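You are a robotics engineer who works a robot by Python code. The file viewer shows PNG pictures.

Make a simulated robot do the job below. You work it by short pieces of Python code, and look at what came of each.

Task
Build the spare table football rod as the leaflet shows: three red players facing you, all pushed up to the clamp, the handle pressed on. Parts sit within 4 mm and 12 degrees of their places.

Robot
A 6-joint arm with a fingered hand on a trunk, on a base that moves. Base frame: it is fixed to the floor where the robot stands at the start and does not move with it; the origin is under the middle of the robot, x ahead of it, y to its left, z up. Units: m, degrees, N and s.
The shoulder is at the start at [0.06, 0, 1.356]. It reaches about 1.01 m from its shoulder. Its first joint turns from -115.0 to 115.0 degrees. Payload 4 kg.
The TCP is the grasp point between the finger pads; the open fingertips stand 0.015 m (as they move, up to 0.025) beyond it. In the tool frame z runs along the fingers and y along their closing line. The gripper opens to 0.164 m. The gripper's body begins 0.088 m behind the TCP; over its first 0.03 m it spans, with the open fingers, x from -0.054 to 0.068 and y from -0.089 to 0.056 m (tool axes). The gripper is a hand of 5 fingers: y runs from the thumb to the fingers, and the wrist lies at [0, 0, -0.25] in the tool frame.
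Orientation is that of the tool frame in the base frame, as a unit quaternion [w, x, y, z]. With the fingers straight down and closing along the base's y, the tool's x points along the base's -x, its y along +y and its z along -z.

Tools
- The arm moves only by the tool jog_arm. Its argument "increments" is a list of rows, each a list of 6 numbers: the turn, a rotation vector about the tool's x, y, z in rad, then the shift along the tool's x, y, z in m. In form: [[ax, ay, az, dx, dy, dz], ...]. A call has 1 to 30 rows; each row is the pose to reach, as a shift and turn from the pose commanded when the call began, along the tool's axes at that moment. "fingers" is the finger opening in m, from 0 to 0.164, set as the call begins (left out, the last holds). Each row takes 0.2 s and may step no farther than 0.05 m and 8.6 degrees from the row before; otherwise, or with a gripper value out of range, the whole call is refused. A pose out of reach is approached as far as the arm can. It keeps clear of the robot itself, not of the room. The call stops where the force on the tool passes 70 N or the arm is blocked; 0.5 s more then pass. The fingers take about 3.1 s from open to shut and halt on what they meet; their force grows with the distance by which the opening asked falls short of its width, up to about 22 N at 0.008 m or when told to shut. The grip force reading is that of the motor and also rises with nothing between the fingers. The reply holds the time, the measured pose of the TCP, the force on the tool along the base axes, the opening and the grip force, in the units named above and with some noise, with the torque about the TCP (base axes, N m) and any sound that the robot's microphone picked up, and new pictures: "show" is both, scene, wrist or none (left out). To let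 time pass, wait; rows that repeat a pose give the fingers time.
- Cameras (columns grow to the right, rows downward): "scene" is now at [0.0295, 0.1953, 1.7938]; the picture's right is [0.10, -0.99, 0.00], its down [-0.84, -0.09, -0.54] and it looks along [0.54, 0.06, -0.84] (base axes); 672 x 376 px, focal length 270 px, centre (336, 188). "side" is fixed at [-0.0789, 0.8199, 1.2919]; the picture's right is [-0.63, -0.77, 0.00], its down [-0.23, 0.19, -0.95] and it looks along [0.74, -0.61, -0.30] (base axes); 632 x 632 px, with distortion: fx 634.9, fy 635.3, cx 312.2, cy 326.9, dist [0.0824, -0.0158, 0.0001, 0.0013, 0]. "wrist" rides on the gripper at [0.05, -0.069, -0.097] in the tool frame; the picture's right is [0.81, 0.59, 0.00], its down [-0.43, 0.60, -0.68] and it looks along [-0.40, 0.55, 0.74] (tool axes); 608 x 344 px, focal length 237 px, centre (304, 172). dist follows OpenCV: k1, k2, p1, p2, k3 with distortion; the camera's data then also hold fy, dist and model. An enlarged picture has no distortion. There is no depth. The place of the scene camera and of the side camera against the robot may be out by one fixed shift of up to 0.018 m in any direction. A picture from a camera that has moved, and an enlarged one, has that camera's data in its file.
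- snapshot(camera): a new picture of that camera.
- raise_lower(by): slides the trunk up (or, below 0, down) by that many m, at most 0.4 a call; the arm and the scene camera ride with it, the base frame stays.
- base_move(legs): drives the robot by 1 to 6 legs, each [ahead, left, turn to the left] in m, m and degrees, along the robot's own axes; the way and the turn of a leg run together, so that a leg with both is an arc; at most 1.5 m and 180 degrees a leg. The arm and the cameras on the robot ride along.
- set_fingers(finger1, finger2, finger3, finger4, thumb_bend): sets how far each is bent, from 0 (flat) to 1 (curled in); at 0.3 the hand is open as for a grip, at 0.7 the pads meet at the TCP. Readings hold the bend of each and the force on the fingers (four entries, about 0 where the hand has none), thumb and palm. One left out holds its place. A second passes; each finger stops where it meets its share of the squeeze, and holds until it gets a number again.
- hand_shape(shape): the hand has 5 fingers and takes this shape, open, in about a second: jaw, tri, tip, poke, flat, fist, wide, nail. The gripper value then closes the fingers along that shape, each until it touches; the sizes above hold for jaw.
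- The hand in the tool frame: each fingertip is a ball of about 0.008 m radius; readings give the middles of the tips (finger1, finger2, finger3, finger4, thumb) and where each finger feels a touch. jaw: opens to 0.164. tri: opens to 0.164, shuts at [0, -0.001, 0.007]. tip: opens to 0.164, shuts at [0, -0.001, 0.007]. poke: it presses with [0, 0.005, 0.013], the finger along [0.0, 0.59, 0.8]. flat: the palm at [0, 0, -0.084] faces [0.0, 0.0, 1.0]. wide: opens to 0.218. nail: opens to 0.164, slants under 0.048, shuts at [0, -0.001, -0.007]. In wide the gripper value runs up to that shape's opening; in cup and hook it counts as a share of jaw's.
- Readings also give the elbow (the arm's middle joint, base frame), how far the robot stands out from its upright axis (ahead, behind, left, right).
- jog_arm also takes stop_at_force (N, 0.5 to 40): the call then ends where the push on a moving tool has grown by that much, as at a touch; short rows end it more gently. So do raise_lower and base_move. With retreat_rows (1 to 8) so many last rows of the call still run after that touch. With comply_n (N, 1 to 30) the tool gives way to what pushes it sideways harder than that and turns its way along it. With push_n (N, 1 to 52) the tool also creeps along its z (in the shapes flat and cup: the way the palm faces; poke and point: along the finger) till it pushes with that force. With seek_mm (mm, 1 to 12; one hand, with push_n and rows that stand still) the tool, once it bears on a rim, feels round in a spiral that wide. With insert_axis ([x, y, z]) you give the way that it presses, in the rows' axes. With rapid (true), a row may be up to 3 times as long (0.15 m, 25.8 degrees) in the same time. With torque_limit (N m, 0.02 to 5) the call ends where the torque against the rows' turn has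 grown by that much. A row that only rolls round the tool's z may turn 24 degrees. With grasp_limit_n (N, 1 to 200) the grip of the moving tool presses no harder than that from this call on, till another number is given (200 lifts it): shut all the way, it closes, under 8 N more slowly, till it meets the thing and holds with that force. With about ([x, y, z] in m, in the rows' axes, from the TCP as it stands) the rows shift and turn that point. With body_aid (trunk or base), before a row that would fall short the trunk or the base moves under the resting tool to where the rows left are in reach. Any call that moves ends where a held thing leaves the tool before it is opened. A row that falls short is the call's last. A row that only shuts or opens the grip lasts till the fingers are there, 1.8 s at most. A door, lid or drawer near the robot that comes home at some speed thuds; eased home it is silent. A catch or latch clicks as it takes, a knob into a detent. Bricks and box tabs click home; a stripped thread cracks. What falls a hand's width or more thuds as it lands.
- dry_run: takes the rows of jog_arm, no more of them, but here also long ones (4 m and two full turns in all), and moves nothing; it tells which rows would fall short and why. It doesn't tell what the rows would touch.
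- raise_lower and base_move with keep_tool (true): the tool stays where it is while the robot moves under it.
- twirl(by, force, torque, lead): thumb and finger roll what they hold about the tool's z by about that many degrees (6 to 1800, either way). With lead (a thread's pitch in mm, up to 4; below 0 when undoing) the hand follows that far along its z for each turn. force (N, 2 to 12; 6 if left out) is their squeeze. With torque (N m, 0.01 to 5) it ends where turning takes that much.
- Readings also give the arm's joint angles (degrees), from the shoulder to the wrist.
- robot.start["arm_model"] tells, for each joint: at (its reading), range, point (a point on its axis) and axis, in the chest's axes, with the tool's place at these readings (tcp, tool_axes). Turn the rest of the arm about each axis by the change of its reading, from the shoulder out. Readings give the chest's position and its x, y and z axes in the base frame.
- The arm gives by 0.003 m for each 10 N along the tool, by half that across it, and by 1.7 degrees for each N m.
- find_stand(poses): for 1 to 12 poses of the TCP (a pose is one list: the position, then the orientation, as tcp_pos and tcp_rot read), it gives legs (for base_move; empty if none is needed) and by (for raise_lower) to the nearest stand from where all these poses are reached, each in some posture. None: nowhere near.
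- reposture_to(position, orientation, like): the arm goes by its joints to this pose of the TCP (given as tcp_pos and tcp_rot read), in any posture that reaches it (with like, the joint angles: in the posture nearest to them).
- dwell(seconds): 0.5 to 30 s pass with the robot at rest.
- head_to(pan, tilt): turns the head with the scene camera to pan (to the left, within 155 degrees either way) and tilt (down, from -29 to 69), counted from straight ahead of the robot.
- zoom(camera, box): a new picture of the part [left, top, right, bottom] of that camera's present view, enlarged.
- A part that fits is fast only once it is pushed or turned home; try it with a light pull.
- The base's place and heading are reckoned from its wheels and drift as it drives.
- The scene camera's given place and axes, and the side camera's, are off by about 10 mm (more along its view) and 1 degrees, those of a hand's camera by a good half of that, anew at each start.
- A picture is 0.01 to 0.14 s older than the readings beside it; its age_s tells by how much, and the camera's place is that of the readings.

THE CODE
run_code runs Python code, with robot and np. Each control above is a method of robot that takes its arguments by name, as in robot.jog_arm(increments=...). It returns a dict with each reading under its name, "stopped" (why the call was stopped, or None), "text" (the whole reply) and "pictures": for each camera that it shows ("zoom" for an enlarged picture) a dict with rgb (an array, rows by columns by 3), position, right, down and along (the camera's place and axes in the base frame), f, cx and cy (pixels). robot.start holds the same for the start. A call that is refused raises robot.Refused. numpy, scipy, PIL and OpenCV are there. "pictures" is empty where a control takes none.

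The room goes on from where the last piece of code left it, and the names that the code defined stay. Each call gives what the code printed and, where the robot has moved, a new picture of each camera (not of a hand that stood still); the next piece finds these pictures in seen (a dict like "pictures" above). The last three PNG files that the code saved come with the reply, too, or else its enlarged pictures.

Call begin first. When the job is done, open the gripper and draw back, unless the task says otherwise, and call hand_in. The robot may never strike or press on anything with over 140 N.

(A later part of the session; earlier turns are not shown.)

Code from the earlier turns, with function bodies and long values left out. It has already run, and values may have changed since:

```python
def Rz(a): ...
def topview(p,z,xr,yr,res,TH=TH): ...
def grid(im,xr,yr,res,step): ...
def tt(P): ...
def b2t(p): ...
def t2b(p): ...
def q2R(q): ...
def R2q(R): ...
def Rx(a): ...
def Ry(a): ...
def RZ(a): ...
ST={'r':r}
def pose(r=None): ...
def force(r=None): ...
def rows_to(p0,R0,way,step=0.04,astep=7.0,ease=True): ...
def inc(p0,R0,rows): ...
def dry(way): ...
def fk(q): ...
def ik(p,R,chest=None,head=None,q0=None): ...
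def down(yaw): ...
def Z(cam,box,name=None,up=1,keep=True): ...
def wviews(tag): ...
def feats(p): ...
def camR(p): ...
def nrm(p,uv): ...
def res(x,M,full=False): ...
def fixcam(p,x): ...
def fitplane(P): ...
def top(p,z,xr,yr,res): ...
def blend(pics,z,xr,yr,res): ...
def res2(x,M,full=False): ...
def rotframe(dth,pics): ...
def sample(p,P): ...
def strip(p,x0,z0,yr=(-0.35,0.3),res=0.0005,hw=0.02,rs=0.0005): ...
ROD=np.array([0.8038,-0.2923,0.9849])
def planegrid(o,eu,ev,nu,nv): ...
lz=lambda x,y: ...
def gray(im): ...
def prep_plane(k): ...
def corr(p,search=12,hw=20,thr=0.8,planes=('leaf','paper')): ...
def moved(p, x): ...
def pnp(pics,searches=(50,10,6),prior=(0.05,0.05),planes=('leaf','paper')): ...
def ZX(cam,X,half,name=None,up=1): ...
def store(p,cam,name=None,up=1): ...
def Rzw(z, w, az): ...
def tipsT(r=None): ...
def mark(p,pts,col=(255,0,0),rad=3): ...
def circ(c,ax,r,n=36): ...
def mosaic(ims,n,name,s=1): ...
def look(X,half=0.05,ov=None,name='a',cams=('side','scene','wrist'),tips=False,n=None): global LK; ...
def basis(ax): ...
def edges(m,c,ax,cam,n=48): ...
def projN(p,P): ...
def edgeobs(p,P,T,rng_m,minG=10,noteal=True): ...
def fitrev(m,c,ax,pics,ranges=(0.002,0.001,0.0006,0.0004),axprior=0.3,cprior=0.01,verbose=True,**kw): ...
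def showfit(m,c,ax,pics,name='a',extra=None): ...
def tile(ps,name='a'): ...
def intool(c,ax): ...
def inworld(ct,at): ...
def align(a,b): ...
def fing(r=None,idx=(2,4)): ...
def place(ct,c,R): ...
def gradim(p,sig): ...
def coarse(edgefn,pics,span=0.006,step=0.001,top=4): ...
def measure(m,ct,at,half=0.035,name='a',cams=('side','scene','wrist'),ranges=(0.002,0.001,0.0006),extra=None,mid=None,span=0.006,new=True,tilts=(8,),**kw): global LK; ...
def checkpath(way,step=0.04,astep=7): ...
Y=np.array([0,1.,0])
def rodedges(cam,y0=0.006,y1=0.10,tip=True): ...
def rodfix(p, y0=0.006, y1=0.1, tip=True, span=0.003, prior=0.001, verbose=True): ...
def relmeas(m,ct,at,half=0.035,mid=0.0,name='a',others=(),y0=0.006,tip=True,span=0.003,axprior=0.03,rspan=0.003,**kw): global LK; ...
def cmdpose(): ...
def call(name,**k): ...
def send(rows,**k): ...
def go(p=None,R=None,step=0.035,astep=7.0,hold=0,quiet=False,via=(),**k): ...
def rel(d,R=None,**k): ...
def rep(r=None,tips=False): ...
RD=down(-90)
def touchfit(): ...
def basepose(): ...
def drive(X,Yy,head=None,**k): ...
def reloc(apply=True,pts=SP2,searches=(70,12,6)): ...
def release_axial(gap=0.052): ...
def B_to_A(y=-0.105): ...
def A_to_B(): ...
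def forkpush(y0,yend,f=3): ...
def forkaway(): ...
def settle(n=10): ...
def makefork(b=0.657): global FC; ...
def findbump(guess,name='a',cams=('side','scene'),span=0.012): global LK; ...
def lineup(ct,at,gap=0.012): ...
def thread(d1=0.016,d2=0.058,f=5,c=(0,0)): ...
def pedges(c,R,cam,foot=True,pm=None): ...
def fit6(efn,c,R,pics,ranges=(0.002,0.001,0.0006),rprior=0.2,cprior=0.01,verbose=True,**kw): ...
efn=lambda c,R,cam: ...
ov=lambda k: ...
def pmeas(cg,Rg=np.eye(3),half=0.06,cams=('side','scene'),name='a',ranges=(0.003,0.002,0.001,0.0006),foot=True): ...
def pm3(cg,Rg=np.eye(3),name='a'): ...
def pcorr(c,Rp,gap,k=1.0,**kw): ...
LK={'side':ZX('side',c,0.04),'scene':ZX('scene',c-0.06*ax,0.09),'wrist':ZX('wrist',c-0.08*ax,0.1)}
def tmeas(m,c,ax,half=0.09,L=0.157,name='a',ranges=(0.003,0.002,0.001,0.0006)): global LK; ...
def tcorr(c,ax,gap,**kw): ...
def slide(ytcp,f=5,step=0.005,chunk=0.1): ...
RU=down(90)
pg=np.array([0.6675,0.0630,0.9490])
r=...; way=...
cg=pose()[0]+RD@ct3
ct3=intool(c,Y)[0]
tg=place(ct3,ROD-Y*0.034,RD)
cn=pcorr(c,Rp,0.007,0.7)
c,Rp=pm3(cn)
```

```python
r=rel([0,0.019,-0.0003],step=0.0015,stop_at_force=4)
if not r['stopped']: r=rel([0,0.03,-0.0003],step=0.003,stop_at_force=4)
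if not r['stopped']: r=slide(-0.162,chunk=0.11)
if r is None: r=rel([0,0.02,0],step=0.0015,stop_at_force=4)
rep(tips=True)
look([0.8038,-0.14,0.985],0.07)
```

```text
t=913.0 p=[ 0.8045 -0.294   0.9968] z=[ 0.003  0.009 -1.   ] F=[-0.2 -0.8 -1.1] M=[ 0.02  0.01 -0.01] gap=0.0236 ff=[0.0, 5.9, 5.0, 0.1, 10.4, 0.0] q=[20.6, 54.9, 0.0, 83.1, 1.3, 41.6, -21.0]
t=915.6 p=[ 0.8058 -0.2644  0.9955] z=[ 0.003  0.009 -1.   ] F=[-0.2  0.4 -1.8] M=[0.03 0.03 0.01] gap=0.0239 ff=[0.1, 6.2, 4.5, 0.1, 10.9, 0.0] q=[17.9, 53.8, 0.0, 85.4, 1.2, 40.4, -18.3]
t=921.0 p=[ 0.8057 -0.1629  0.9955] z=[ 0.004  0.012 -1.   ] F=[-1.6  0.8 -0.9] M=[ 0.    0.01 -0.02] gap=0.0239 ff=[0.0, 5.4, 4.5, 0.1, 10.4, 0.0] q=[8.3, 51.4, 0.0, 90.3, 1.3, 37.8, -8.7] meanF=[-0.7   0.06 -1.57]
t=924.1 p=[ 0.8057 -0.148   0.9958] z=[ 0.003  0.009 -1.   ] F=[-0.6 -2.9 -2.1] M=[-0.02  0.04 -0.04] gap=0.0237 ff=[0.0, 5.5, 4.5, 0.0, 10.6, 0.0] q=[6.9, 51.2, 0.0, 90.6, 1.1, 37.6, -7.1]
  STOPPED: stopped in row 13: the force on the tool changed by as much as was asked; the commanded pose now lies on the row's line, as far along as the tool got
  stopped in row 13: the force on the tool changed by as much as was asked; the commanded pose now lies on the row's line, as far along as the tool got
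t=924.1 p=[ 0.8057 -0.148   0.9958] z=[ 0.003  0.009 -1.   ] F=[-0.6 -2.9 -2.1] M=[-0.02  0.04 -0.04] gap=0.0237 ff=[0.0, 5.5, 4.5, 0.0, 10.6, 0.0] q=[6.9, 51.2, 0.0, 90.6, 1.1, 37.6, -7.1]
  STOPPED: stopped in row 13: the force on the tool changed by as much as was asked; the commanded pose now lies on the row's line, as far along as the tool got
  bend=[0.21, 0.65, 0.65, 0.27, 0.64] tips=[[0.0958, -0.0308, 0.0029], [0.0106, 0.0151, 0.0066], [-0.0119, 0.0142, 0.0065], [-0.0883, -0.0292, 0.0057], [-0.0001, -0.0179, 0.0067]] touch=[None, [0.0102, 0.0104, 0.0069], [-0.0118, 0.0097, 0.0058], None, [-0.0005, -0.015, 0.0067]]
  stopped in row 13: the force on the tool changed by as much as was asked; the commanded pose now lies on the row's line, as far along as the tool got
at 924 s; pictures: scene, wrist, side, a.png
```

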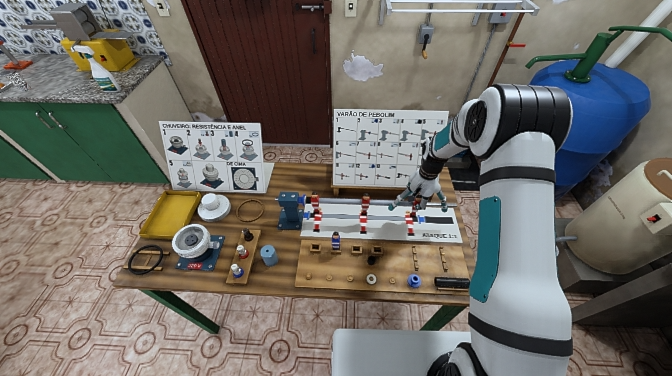

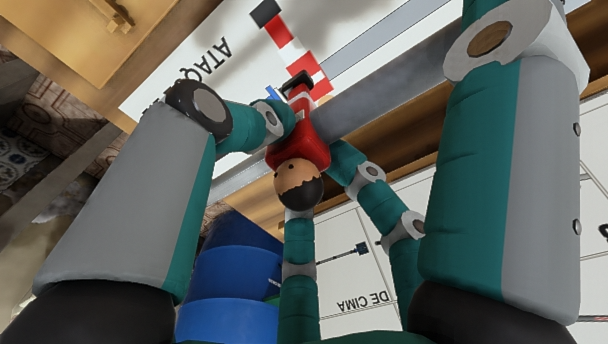

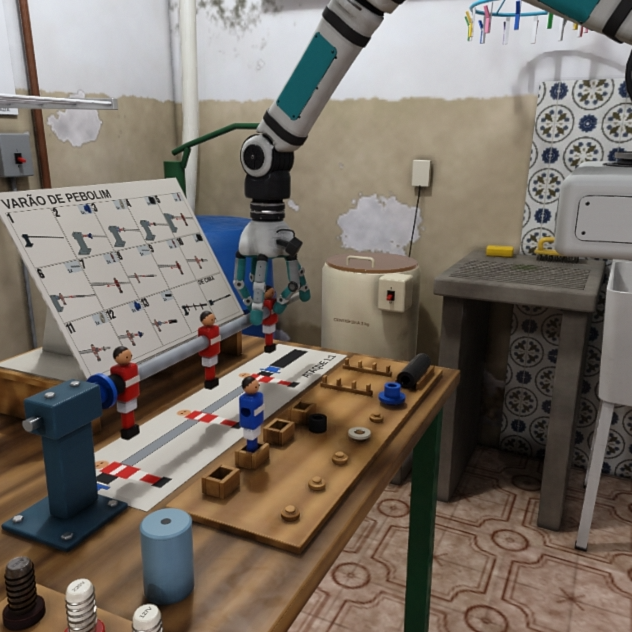

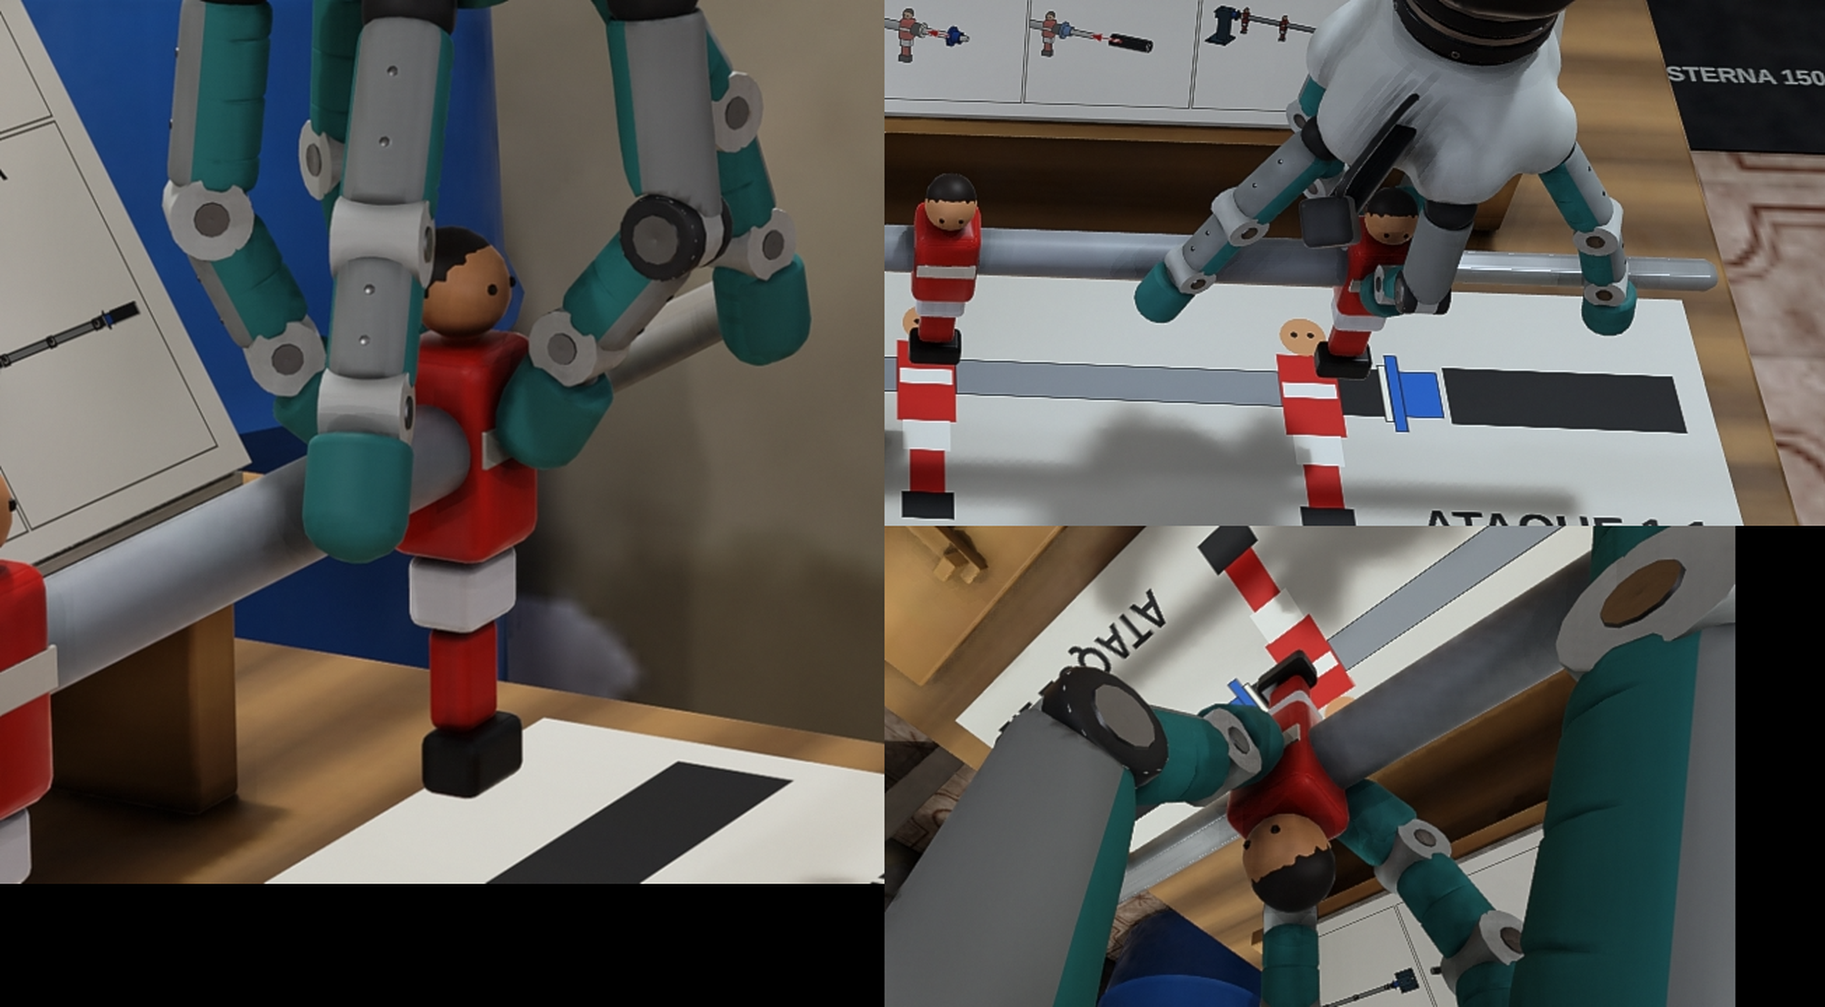

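```python
go(hold=2,fingers=0.05);settle()
r=rel([0,0,0.06],step=0.005,stop_at_force=3)
if not r['stopped']:
    rel([0,-0.02,0.03],step=0.02)
    go([0.66,-0.3,1.06],RD)
    look([0.8038,-0.1495,0.975],0.07,name='b',cams=('side','scene'))
    fit6(efn,np.array([0.8038,-0.149,0.9845]),np.eye(3),[LK['side'],LK['scene']],ranges=(0.003,0.002,0.001,0.0006),rprior=0.05)
bp=findbump([0.630,0.011,0.880],'a',('side','scene'),0.008);print(bp)
```

```text
t=925.9 p=[ 0.8061 -0.1489  0.9954] z=[ 0.003  0.009 -1.   ] F=[-0.5  0.3  1.2] M=[-0.04 -0.01 -0.02] gap=0.0516 ff=[0.0, 0.0, 0.0, 0.0, 0.0, 0.1] q=[6.9, 51.3, 0.0, 90.5, 1.2, 37.6, -7.2] meanF=[-0.6  -0.82 -0.06]
t=930.1 p=[ 0.8047 -0.1479  1.0569] z=[ 0.003  0.009 -1.   ] F=[ 0.3  0.6 -1. ] M=[0.04 0.02 0.  ] gap=0.0516 ff=[0.0, 0.1, 0.0, 0.0, 0.0, 0.0] q=[6.8, 44.3, 0.0, 92.5, 1.1, 42.6, -7.0]
t=931.0 p=[ 0.8044 -0.1676  1.0856] z=[ 0.004  0.012 -1.   ] F=[ 0.1 -0.6  0.6] M=[-0.03  0.01  0.01] gap=0.0516 ff=[0.0, 0.0, 0.0, 0.0, 0.0, 0.0] q=[8.9, 41.4, 0.0, 92.4, 1.1, 45.7, -9.1]
t=932.6 p=[ 0.6605 -0.3014  1.0595] z=[ 0.007  0.004 -1.   ] F=[ 0.  -0.2  0.7] M=[ 0.01  0.03 -0.01] gap=0.0516 ff=[0.0, 0.0, 0.0, 0.0, 0.0, 0.0] q=[26.8, 32.7, 0.0, 114.3, 1.1, 32.5, -26.3]
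fit [ 0.8042 -0.1487  0.9837] rot [-0.1  0.5 -6.5] n [261, 318] med 0.297
fit [0.6312 0.0105 0.8796] [ 0.0006 -0.0049  1.    ] n [142, 141] med 0.089
(array([0.6312, 0.0105, 0.8796]), array([ 0.0006, -0.0049,  1.    ]))
at 933 s; pictures: scene, wrist, side, b.png, a.png
```

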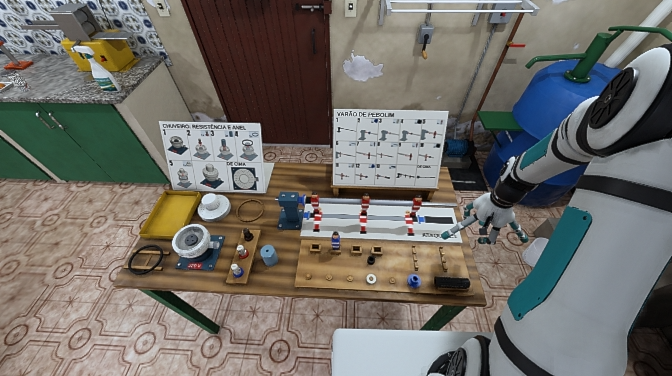

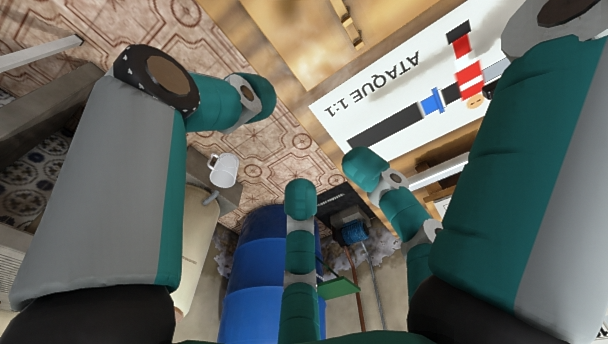

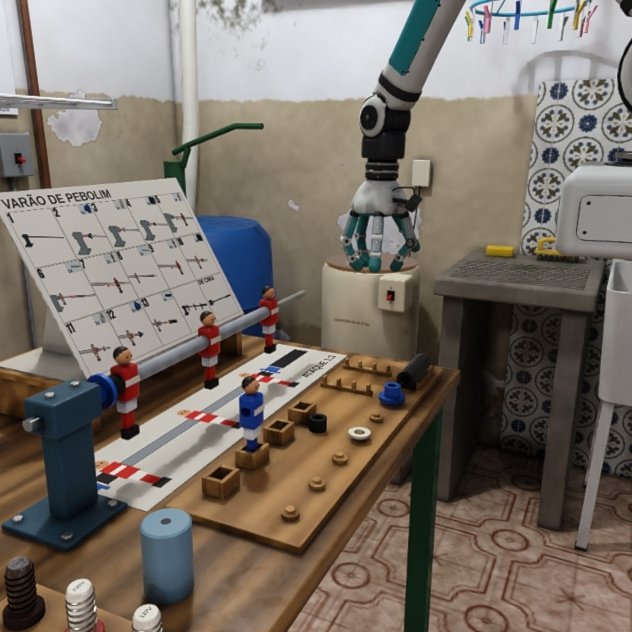

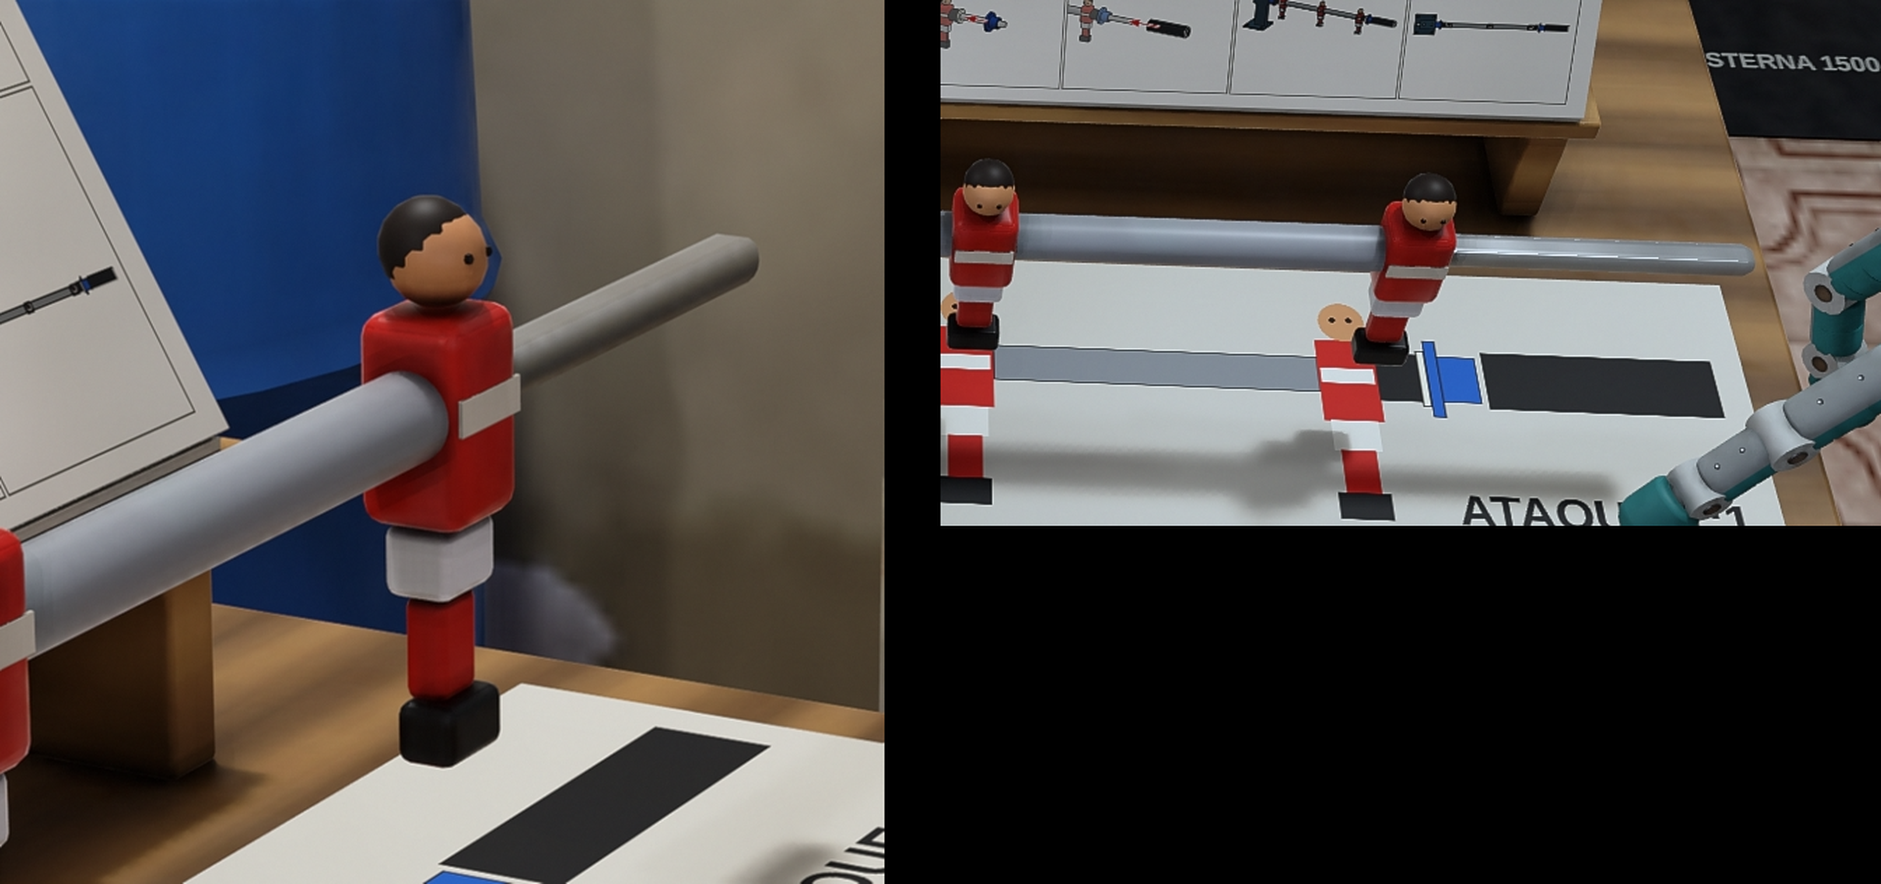

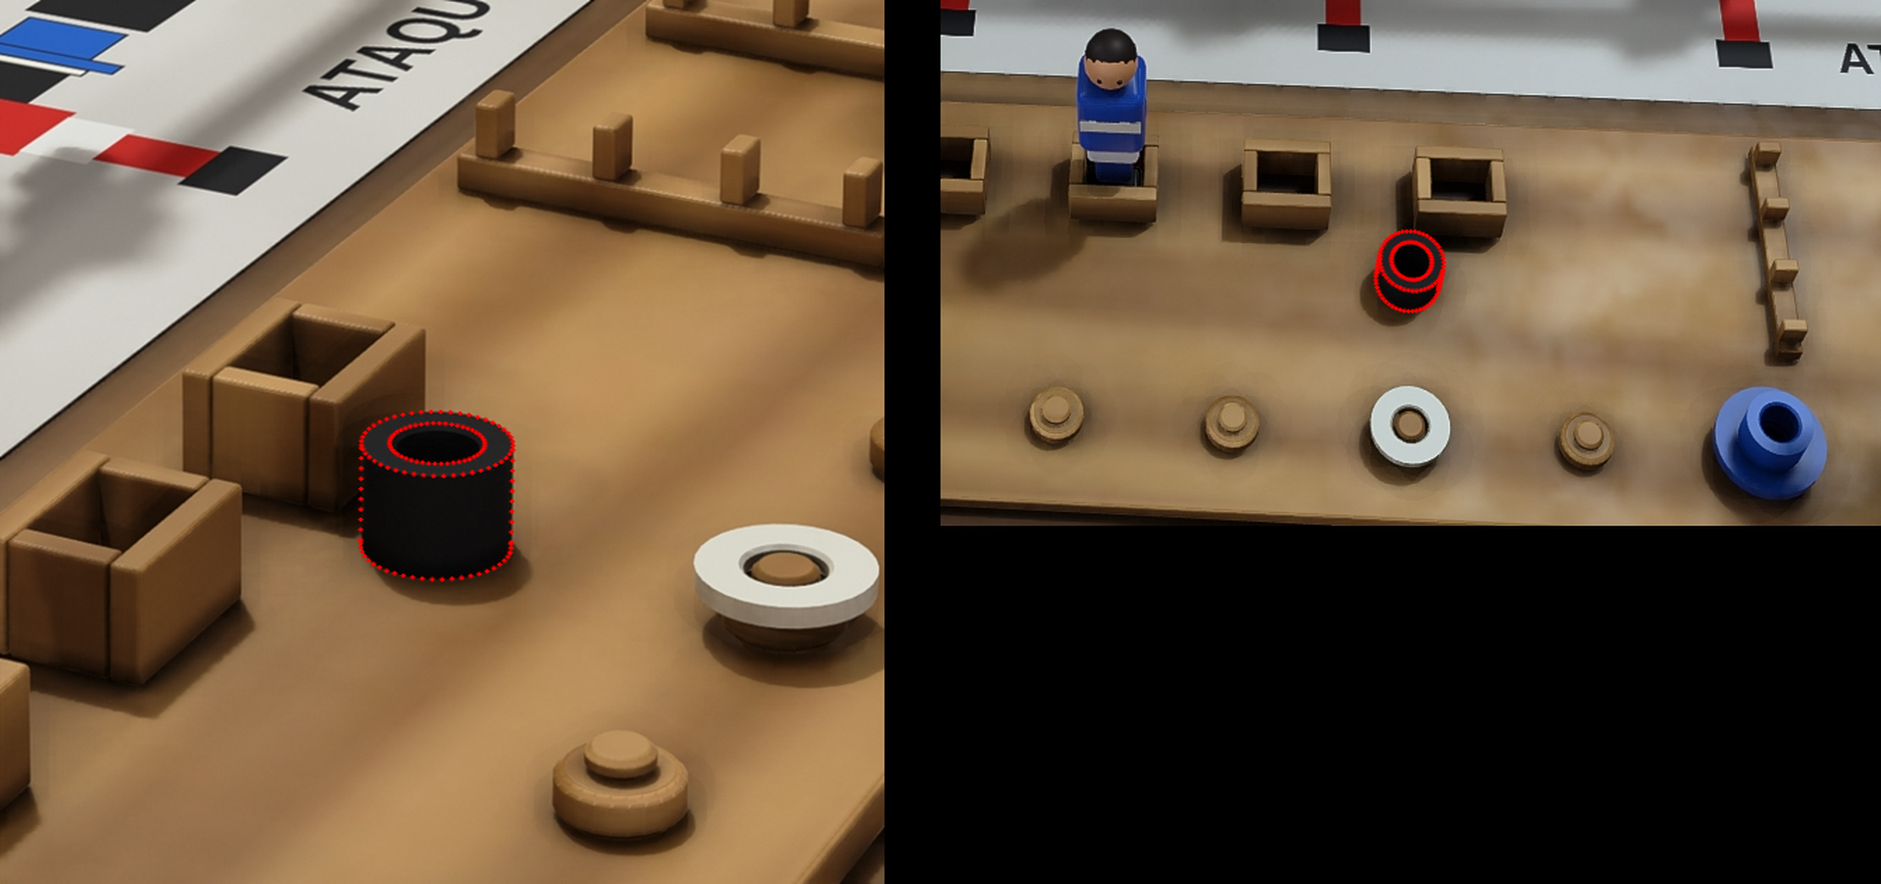

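```python
b0=bp[0]
RB=down(-238)
pg=np.array([b0[0],b0[1],0.8795])
go([0.63,-0.05,1.08],RD,fingers=0.04)
way=[(np.array([0.63,0.0,1.08]),down(a)) for a in(-140,-190,-238)]
checkpath(way+[(pg,RB)])
go(way[-1][0],RB,via=way[:-1],astep=8)
go(pg+[0,0,0.035],RB,step=0.02);settle()
T=np.array(ST['r']['fingertips']);print((pg+T@RB.T).round(4))
look(b0+[0,0,0.02],0.1,tips=True)
```

```text
t=934.8 p=[ 0.6293 -0.0504  1.0787] z=[ 0.005  0.003 -1.   ] F=[ 0.  -0.4 -0.4] M=[0.02 0.01 0.01] gap=0.0392 ff=[0.0, 0.0, 0.0, 0.1, 0.0, 0.0] q=[-5.1, 22.5, 0.0, 128.0, 0.1, 28.9, 6.5]
min [-13.5  22.9   0.  114.6  -0.2   9.9  13.6] max [ -6.   55.3   0.  127.5   0.2  30.2 163.4] maxstep [0.9 5.4 0.  3.  0.1 4.2 7.2]
t=939.3 p=[0.6309 0.0003 1.0793] z=[ 0.002 -0.004 -1.   ] F=[ 0.2  0.9 -1.3] M=[ 0.02 -0.01 -0.01] gap=0.0392 ff=[0.0, 0.0, 0.0, 0.0, 0.0, 0.0] q=[-12.1, 23.7, 0.0, 125.8, -0.3, 30.2, 162.3]
t=941.5 p=[0.6317 0.0121 0.9139] z=[ 0.    -0.003 -1.   ] F=[ 1.   0.2 -0.2] M=[0.04 0.02 0.01] gap=0.0392 ff=[0.0, 0.0, 0.0, 0.0, 0.0, 0.0] q=[-13.5, 49.5, 0.0, 117.9, -0.7, 12.4, 163.9]
[[ 0.7212 -0.064   0.8886]
 [ 0.6211 -0.0149  0.8727]
 [ 0.6042  0.0132  0.8716]
 [ 0.6022  0.1251  0.89  ]
 [ 0.6538  0.0243  0.8725]]
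at 943 s; pictures: scene, wrist, side, a.png
```

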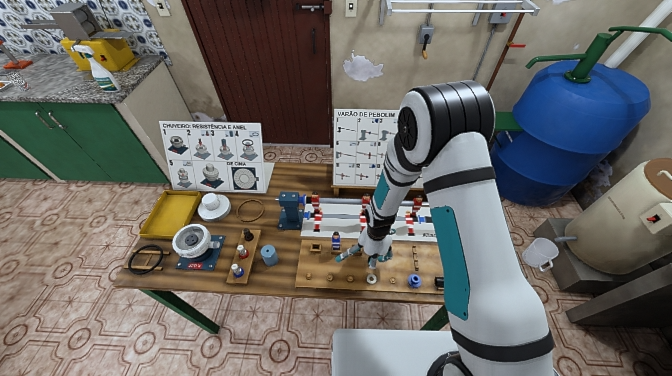

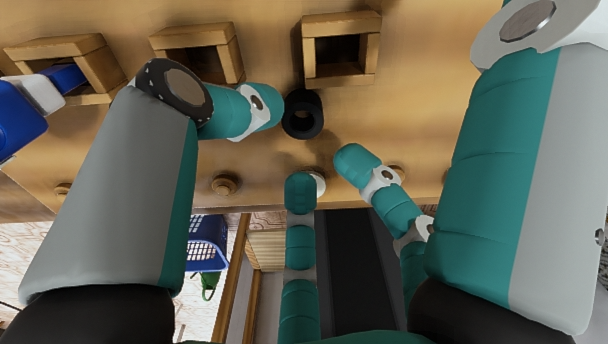

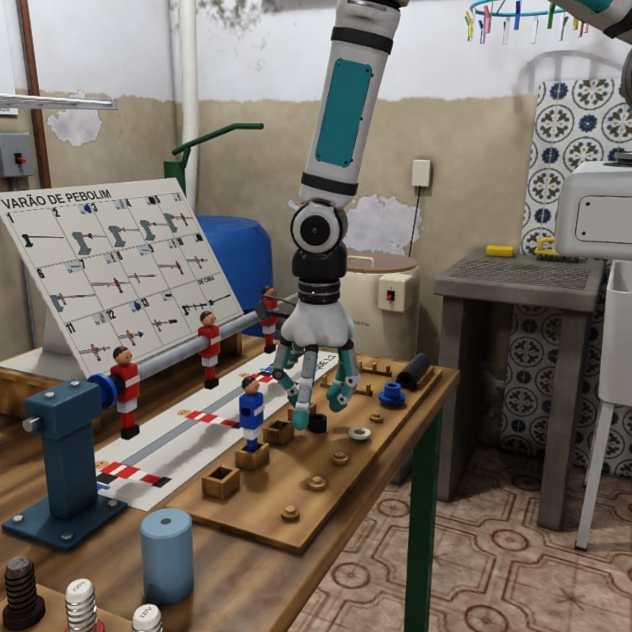

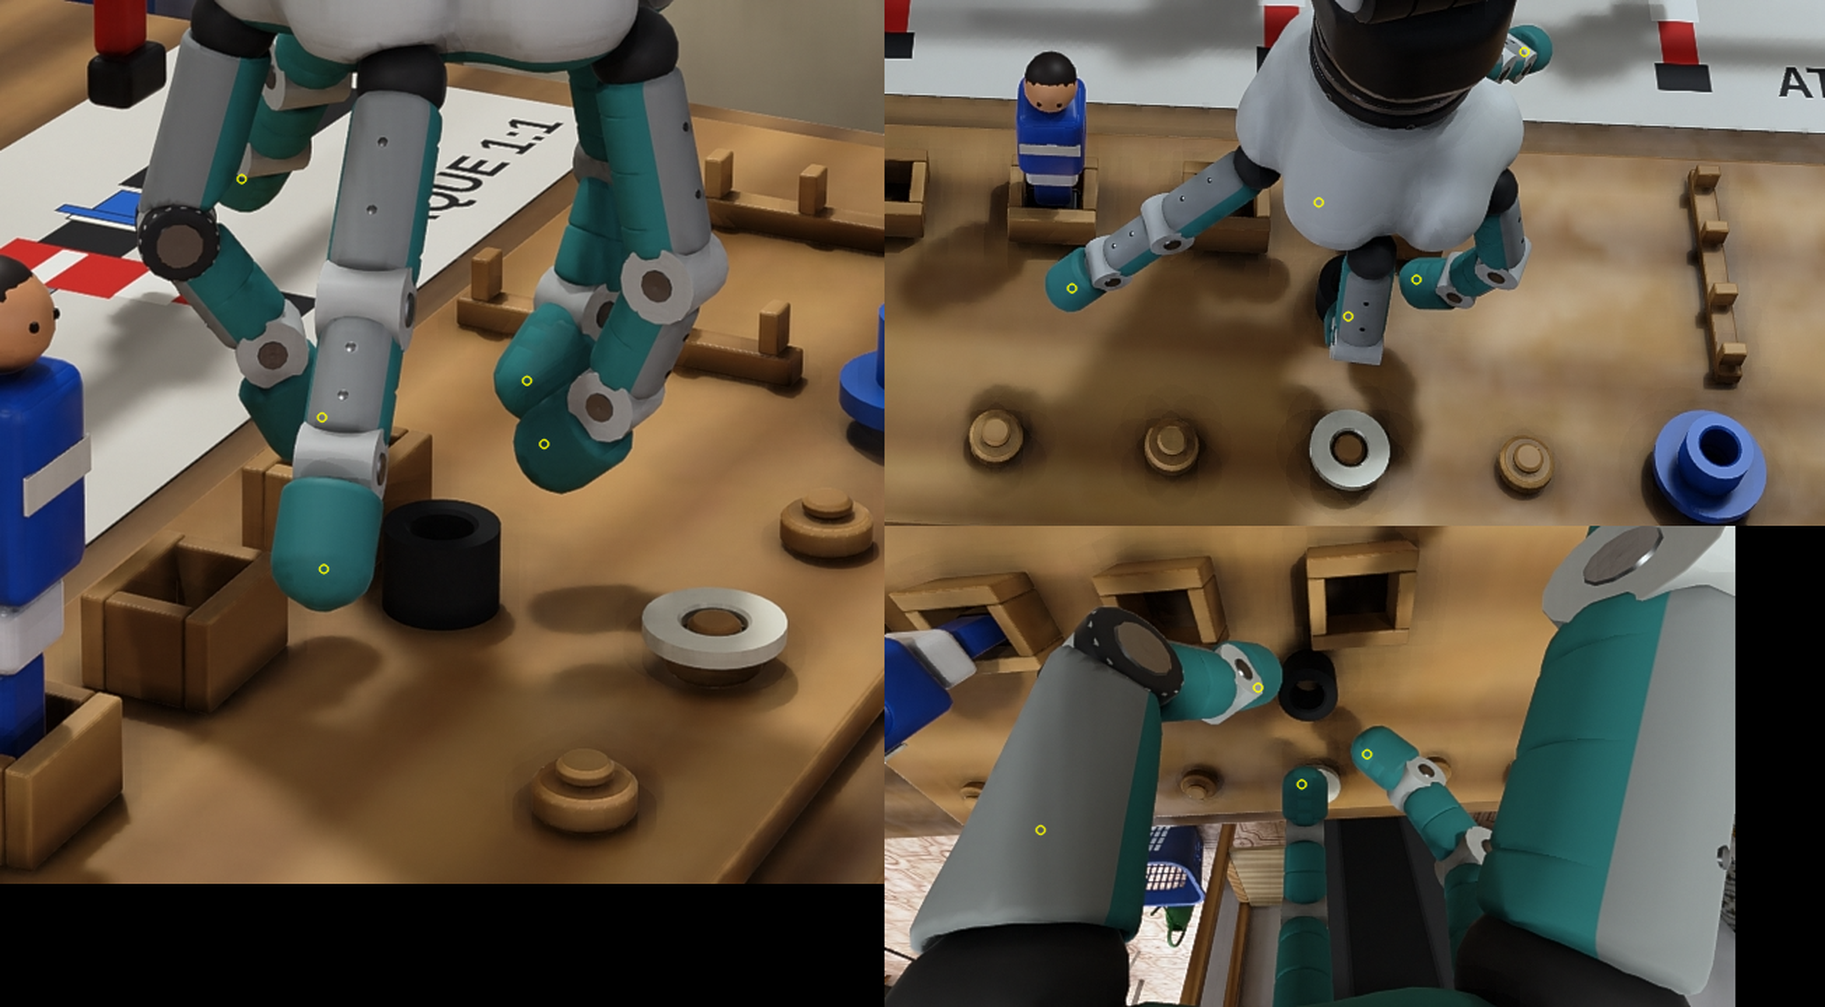

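```python
go(pg+[0,-0.001,0.02],RB,fingers=0.044,step=0.005,hold=2);settle()
r=go(pg+[0,-0.001,0],RB,step=0.003,stop_at_force=2.5)
rep(tips=True)
if not r['stopped']:
    go(hold=2,fingers=0.0,grasp_limit_n=6);settle();rep(tips=True)
look(b0+[0,0,0.0],0.06,tips=True)
```

```text
t=943.8 p=[0.6306 0.0089 0.8986] z=[ 0.    -0.003 -1.   ] F=[ 0.2  0.1 -0.6] M=[ 0.   -0.02 -0.02] gap=0.043 ff=[0.0, 0.0, 0.0, 0.0, 0.0, 0.0] q=[-13.3, 51.9, 0.0, 116.7, -0.7, 11.1, 163.8] meanF=[ 0.   -0.09 -0.19]
t=946.7 p=[0.6313 0.009  0.88  ] z=[ 0.    -0.003 -1.   ] F=[ 0.5 -0.7  0. ] M=[ 0.02 -0.03 -0.04] gap=0.043 ff=[0.0, 0.0, 0.0, 0.0, 0.0, 0.1] q=[-13.2, 55.0, 0.0, 115.0, -0.8, 9.7, 163.8]
t=946.7 p=[0.6313 0.009  0.88  ] z=[ 0.    -0.003 -1.   ] F=[ 0.5 -0.7  0. ] M=[ 0.02 -0.03 -0.04] gap=0.043 ff=[0.0, 0.0, 0.0, 0.0, 0.0, 0.1] q=[-13.2, 55.0, 0.0, 115.0, -0.8, 9.7, 163.8]
  bend=[0.0, 0.59, 0.59, 0.0, 0.59] tips=[[0.1109, -0.0368, -0.0091], [0.017, 0.024, 0.0074], [-0.0169, 0.025, 0.0072], [-0.1126, -0.0361, -0.0105], [0.0009, -0.0292, 0.0072]] touch=None
t=948.8 p=[0.6313 0.0091 0.8801] z=[ 0.    -0.003 -1.   ] F=[0.3 0.7 0.1] M=[-0.    0.02  0.  ] gap=0.0233 ff=[0.0, 3.3, 3.5, 0.1, 5.2, 0.1] q=[-13.2, 55.0, 0.0, 115.0, -0.8, 9.7, 163.8] meanF=[-0.06 -0.01  0.16]
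t=951.8 p=[0.6313 0.0091 0.8801] z=[ 0.    -0.003 -1.   ] F=[0.3 0.3 0.8] M=[ 0.01 -0.    0.01] gap=0.0228 ff=[0.0, 3.2, 3.2, 0.0, 5.0, 0.1] q=[-13.2, 55.0, 0.0, 115.0, -0.8, 9.7, 163.8]
  bend=[0.27, 0.65, 0.64, 0.28, 0.64] tips=[[0.0892, -0.0294, 0.0051], [0.0113, 0.0152, 0.0056], [-0.0123, 0.0158, 0.0077], [-0.0883, -0.0296, 0.0047], [-0.0002, -0.019, 0.0061]] touch=[None, [0.008, 0.0107, 0.0065], [-0.0082, 0.0113, 0.007], None, [-0.0008, -0.0125, 0.0062]] meanF=[-0.24 -0.07  0.05]
at 952 s; pictures: scene, wrist, side, a.png
```

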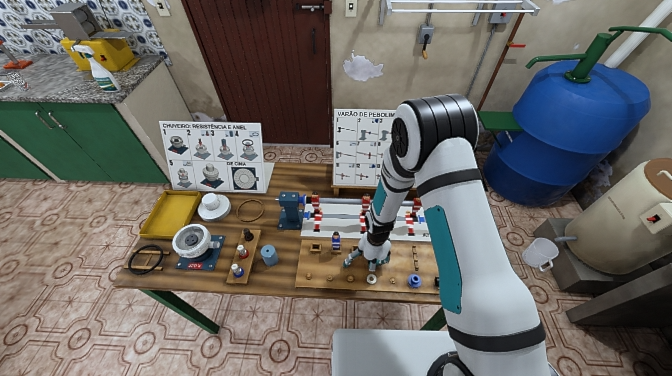

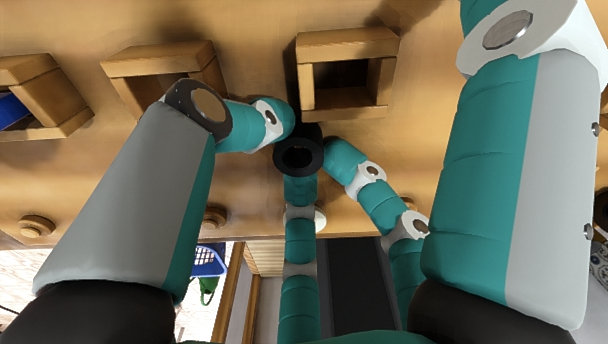

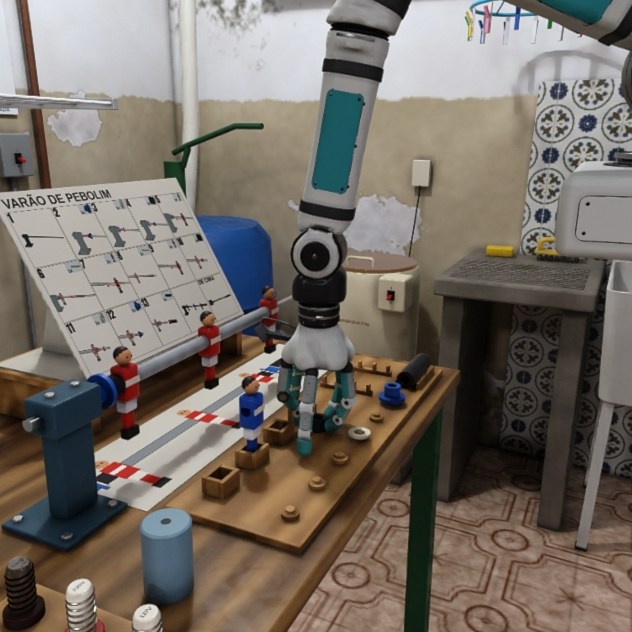

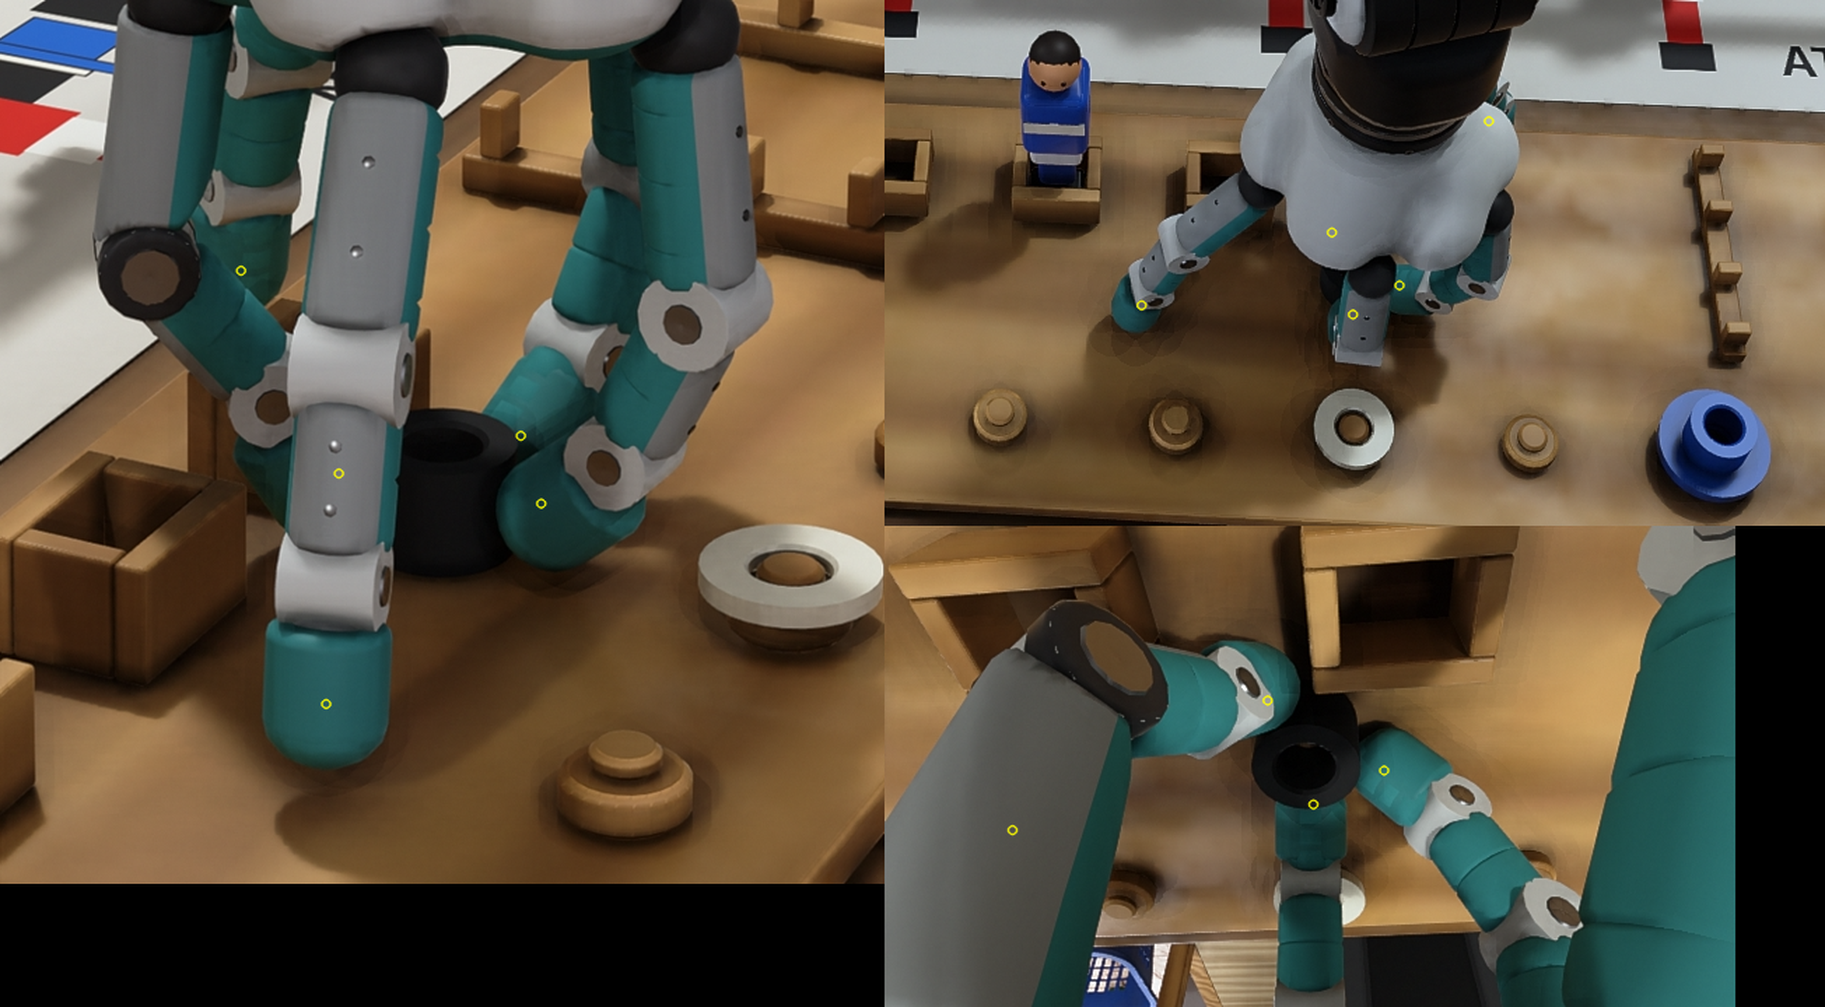

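```python
p0=cmdpose()[0]
r=rel([0,0,0.012],step=0.003,stop_at_force=3)
rel([-0.005,0,0.028],step=0.01)
RB2=down(-183);pd=np.array([0.622,-0.077,p0[2]])
go(pd+[0,0,0.04],RB2,step=0.012,astep=6)
T=np.array(ST['r']['fingertips']);print((pd+T@RB2.T).round(4))
go(pd+[0,0,0.012],RB2,step=0.005,stop_at_force=2)
r=go(pd+[0,0,-0.002],RB2,step=0.001,stop_at_force=1.5)
rep(tips=True)
look(pd,0.06,tips=True)
```

```text
t=953.2 p=[0.6311 0.009  0.8916] z=[ 0.    -0.003 -1.   ] F=[-0.6 -0.1 -0.2] M=[-0.   -0.01 -0.01] gap=0.0228 ff=[0.0, 3.2, 3.2, 0.0, 5.0, 0.0] q=[-13.3, 53.0, 0.0, 116.2, -0.7, 10.5, 163.8]
t=954.3 p=[0.6254 0.0078 0.92  ] z=[ 0.    -0.003 -1.   ] F=[ 0.4  0.8 -0.6] M=[0.04 0.01 0.01] gap=0.0228 ff=[0.0, 2.8, 3.9, 0.0, 4.9, 0.1] q=[-13.3, 48.3, 0.0, 119.3, -0.7, 12.0, 163.8]
t=956.7 p=[ 0.6232 -0.0773  0.918 ] z=[ 0.003  0.003 -1.   ] F=[0.5 0.2 0.1] M=[-0.03 -0.01 -0.01] gap=0.0227 ff=[0.0, 2.7, 3.8, 0.0, 5.2, 0.0] q=[-1.3, 47.5, 0.0, 122.4, 1.4, 9.6, 94.4]
[[ 0.7126 -0.0523  0.8746]
 [ 0.6311 -0.0929  0.8728]
 [ 0.6089 -0.0921  0.872 ]
 [ 0.5354 -0.0428  0.875 ]
 [ 0.6228 -0.058   0.8736]]
t=958.3 p=[ 0.6218 -0.0767  0.8915] z=[-0.003  0.003 -1.   ] F=[ 0.3  0.4 -0.1] M=[ 0.01  0.02 -0.01] gap=0.0227 ff=[0.0, 2.7, 3.8, 0.0, 5.0, 0.0] q=[-1.5, 52.1, 0.0, 120.0, 1.6, 7.6, 94.5]
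t=961.7 p=[ 0.6219 -0.0752  0.8797] z=[-0.001  0.002 -1.   ] F=[ 0.7 -0.4  1.3] M=[-0.    0.02  0.  ] gap=0.0216 ff=[0.0, 3.3, 3.9, 0.0, 5.7, 0.1] q=[-1.4, 54.2, 0.0, 118.8, 1.7, 6.7, 94.2]
  STOPPED: stopped in row 14: the force on the tool changed by as much as was asked; the commanded pose now lies on the row's line, as far along as the tool got
  stopped in row 14: the force on the tool changed by as much as was asked; the commanded pose now lies on the row's line, as far along as the tool got
t=961.7 p=[ 0.6219 -0.0752  0.8797] z=[-0.001  0.002 -1.   ] F=[ 0.7 -0.4  1.3] M=[-0.    0.02  0.  ] gap=0.0216 ff=[0.0, 3.3, 3.9, 0.0, 5.7, 0.1] q=[-1.4, 54.2, 0.0, 118.8, 1.7, 6.7, 94.2]
  STOPPED: stopped in row 14: the force on the tool changed by as much as was asked; the commanded pose now lies on the row's line, as far along as the tool got
  bend=[0.27, 0.64, 0.64, 0.28, 0.64] tips=[[0.0892, -0.0294, 0.0051], [0.0119, 0.0148, 0.0071], [-0.0106, 0.0164, 0.0067], [-0.0883, -0.0296, 0.0047], [0.0002, -0.0188, 0.0075]] touch=[None, [0.0072, 0.0094, 0.0073], [-0.0076, 0.0115, 0.0067], None, [-0.0013, -0.0129, 0.0072]]
  stopped in row 14: the force on the tool changed by as much as was asked; the commanded pose now lies on the row's line, as far along as the tool got
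at 962 s; pictures: scene, wrist, side, a.png
```

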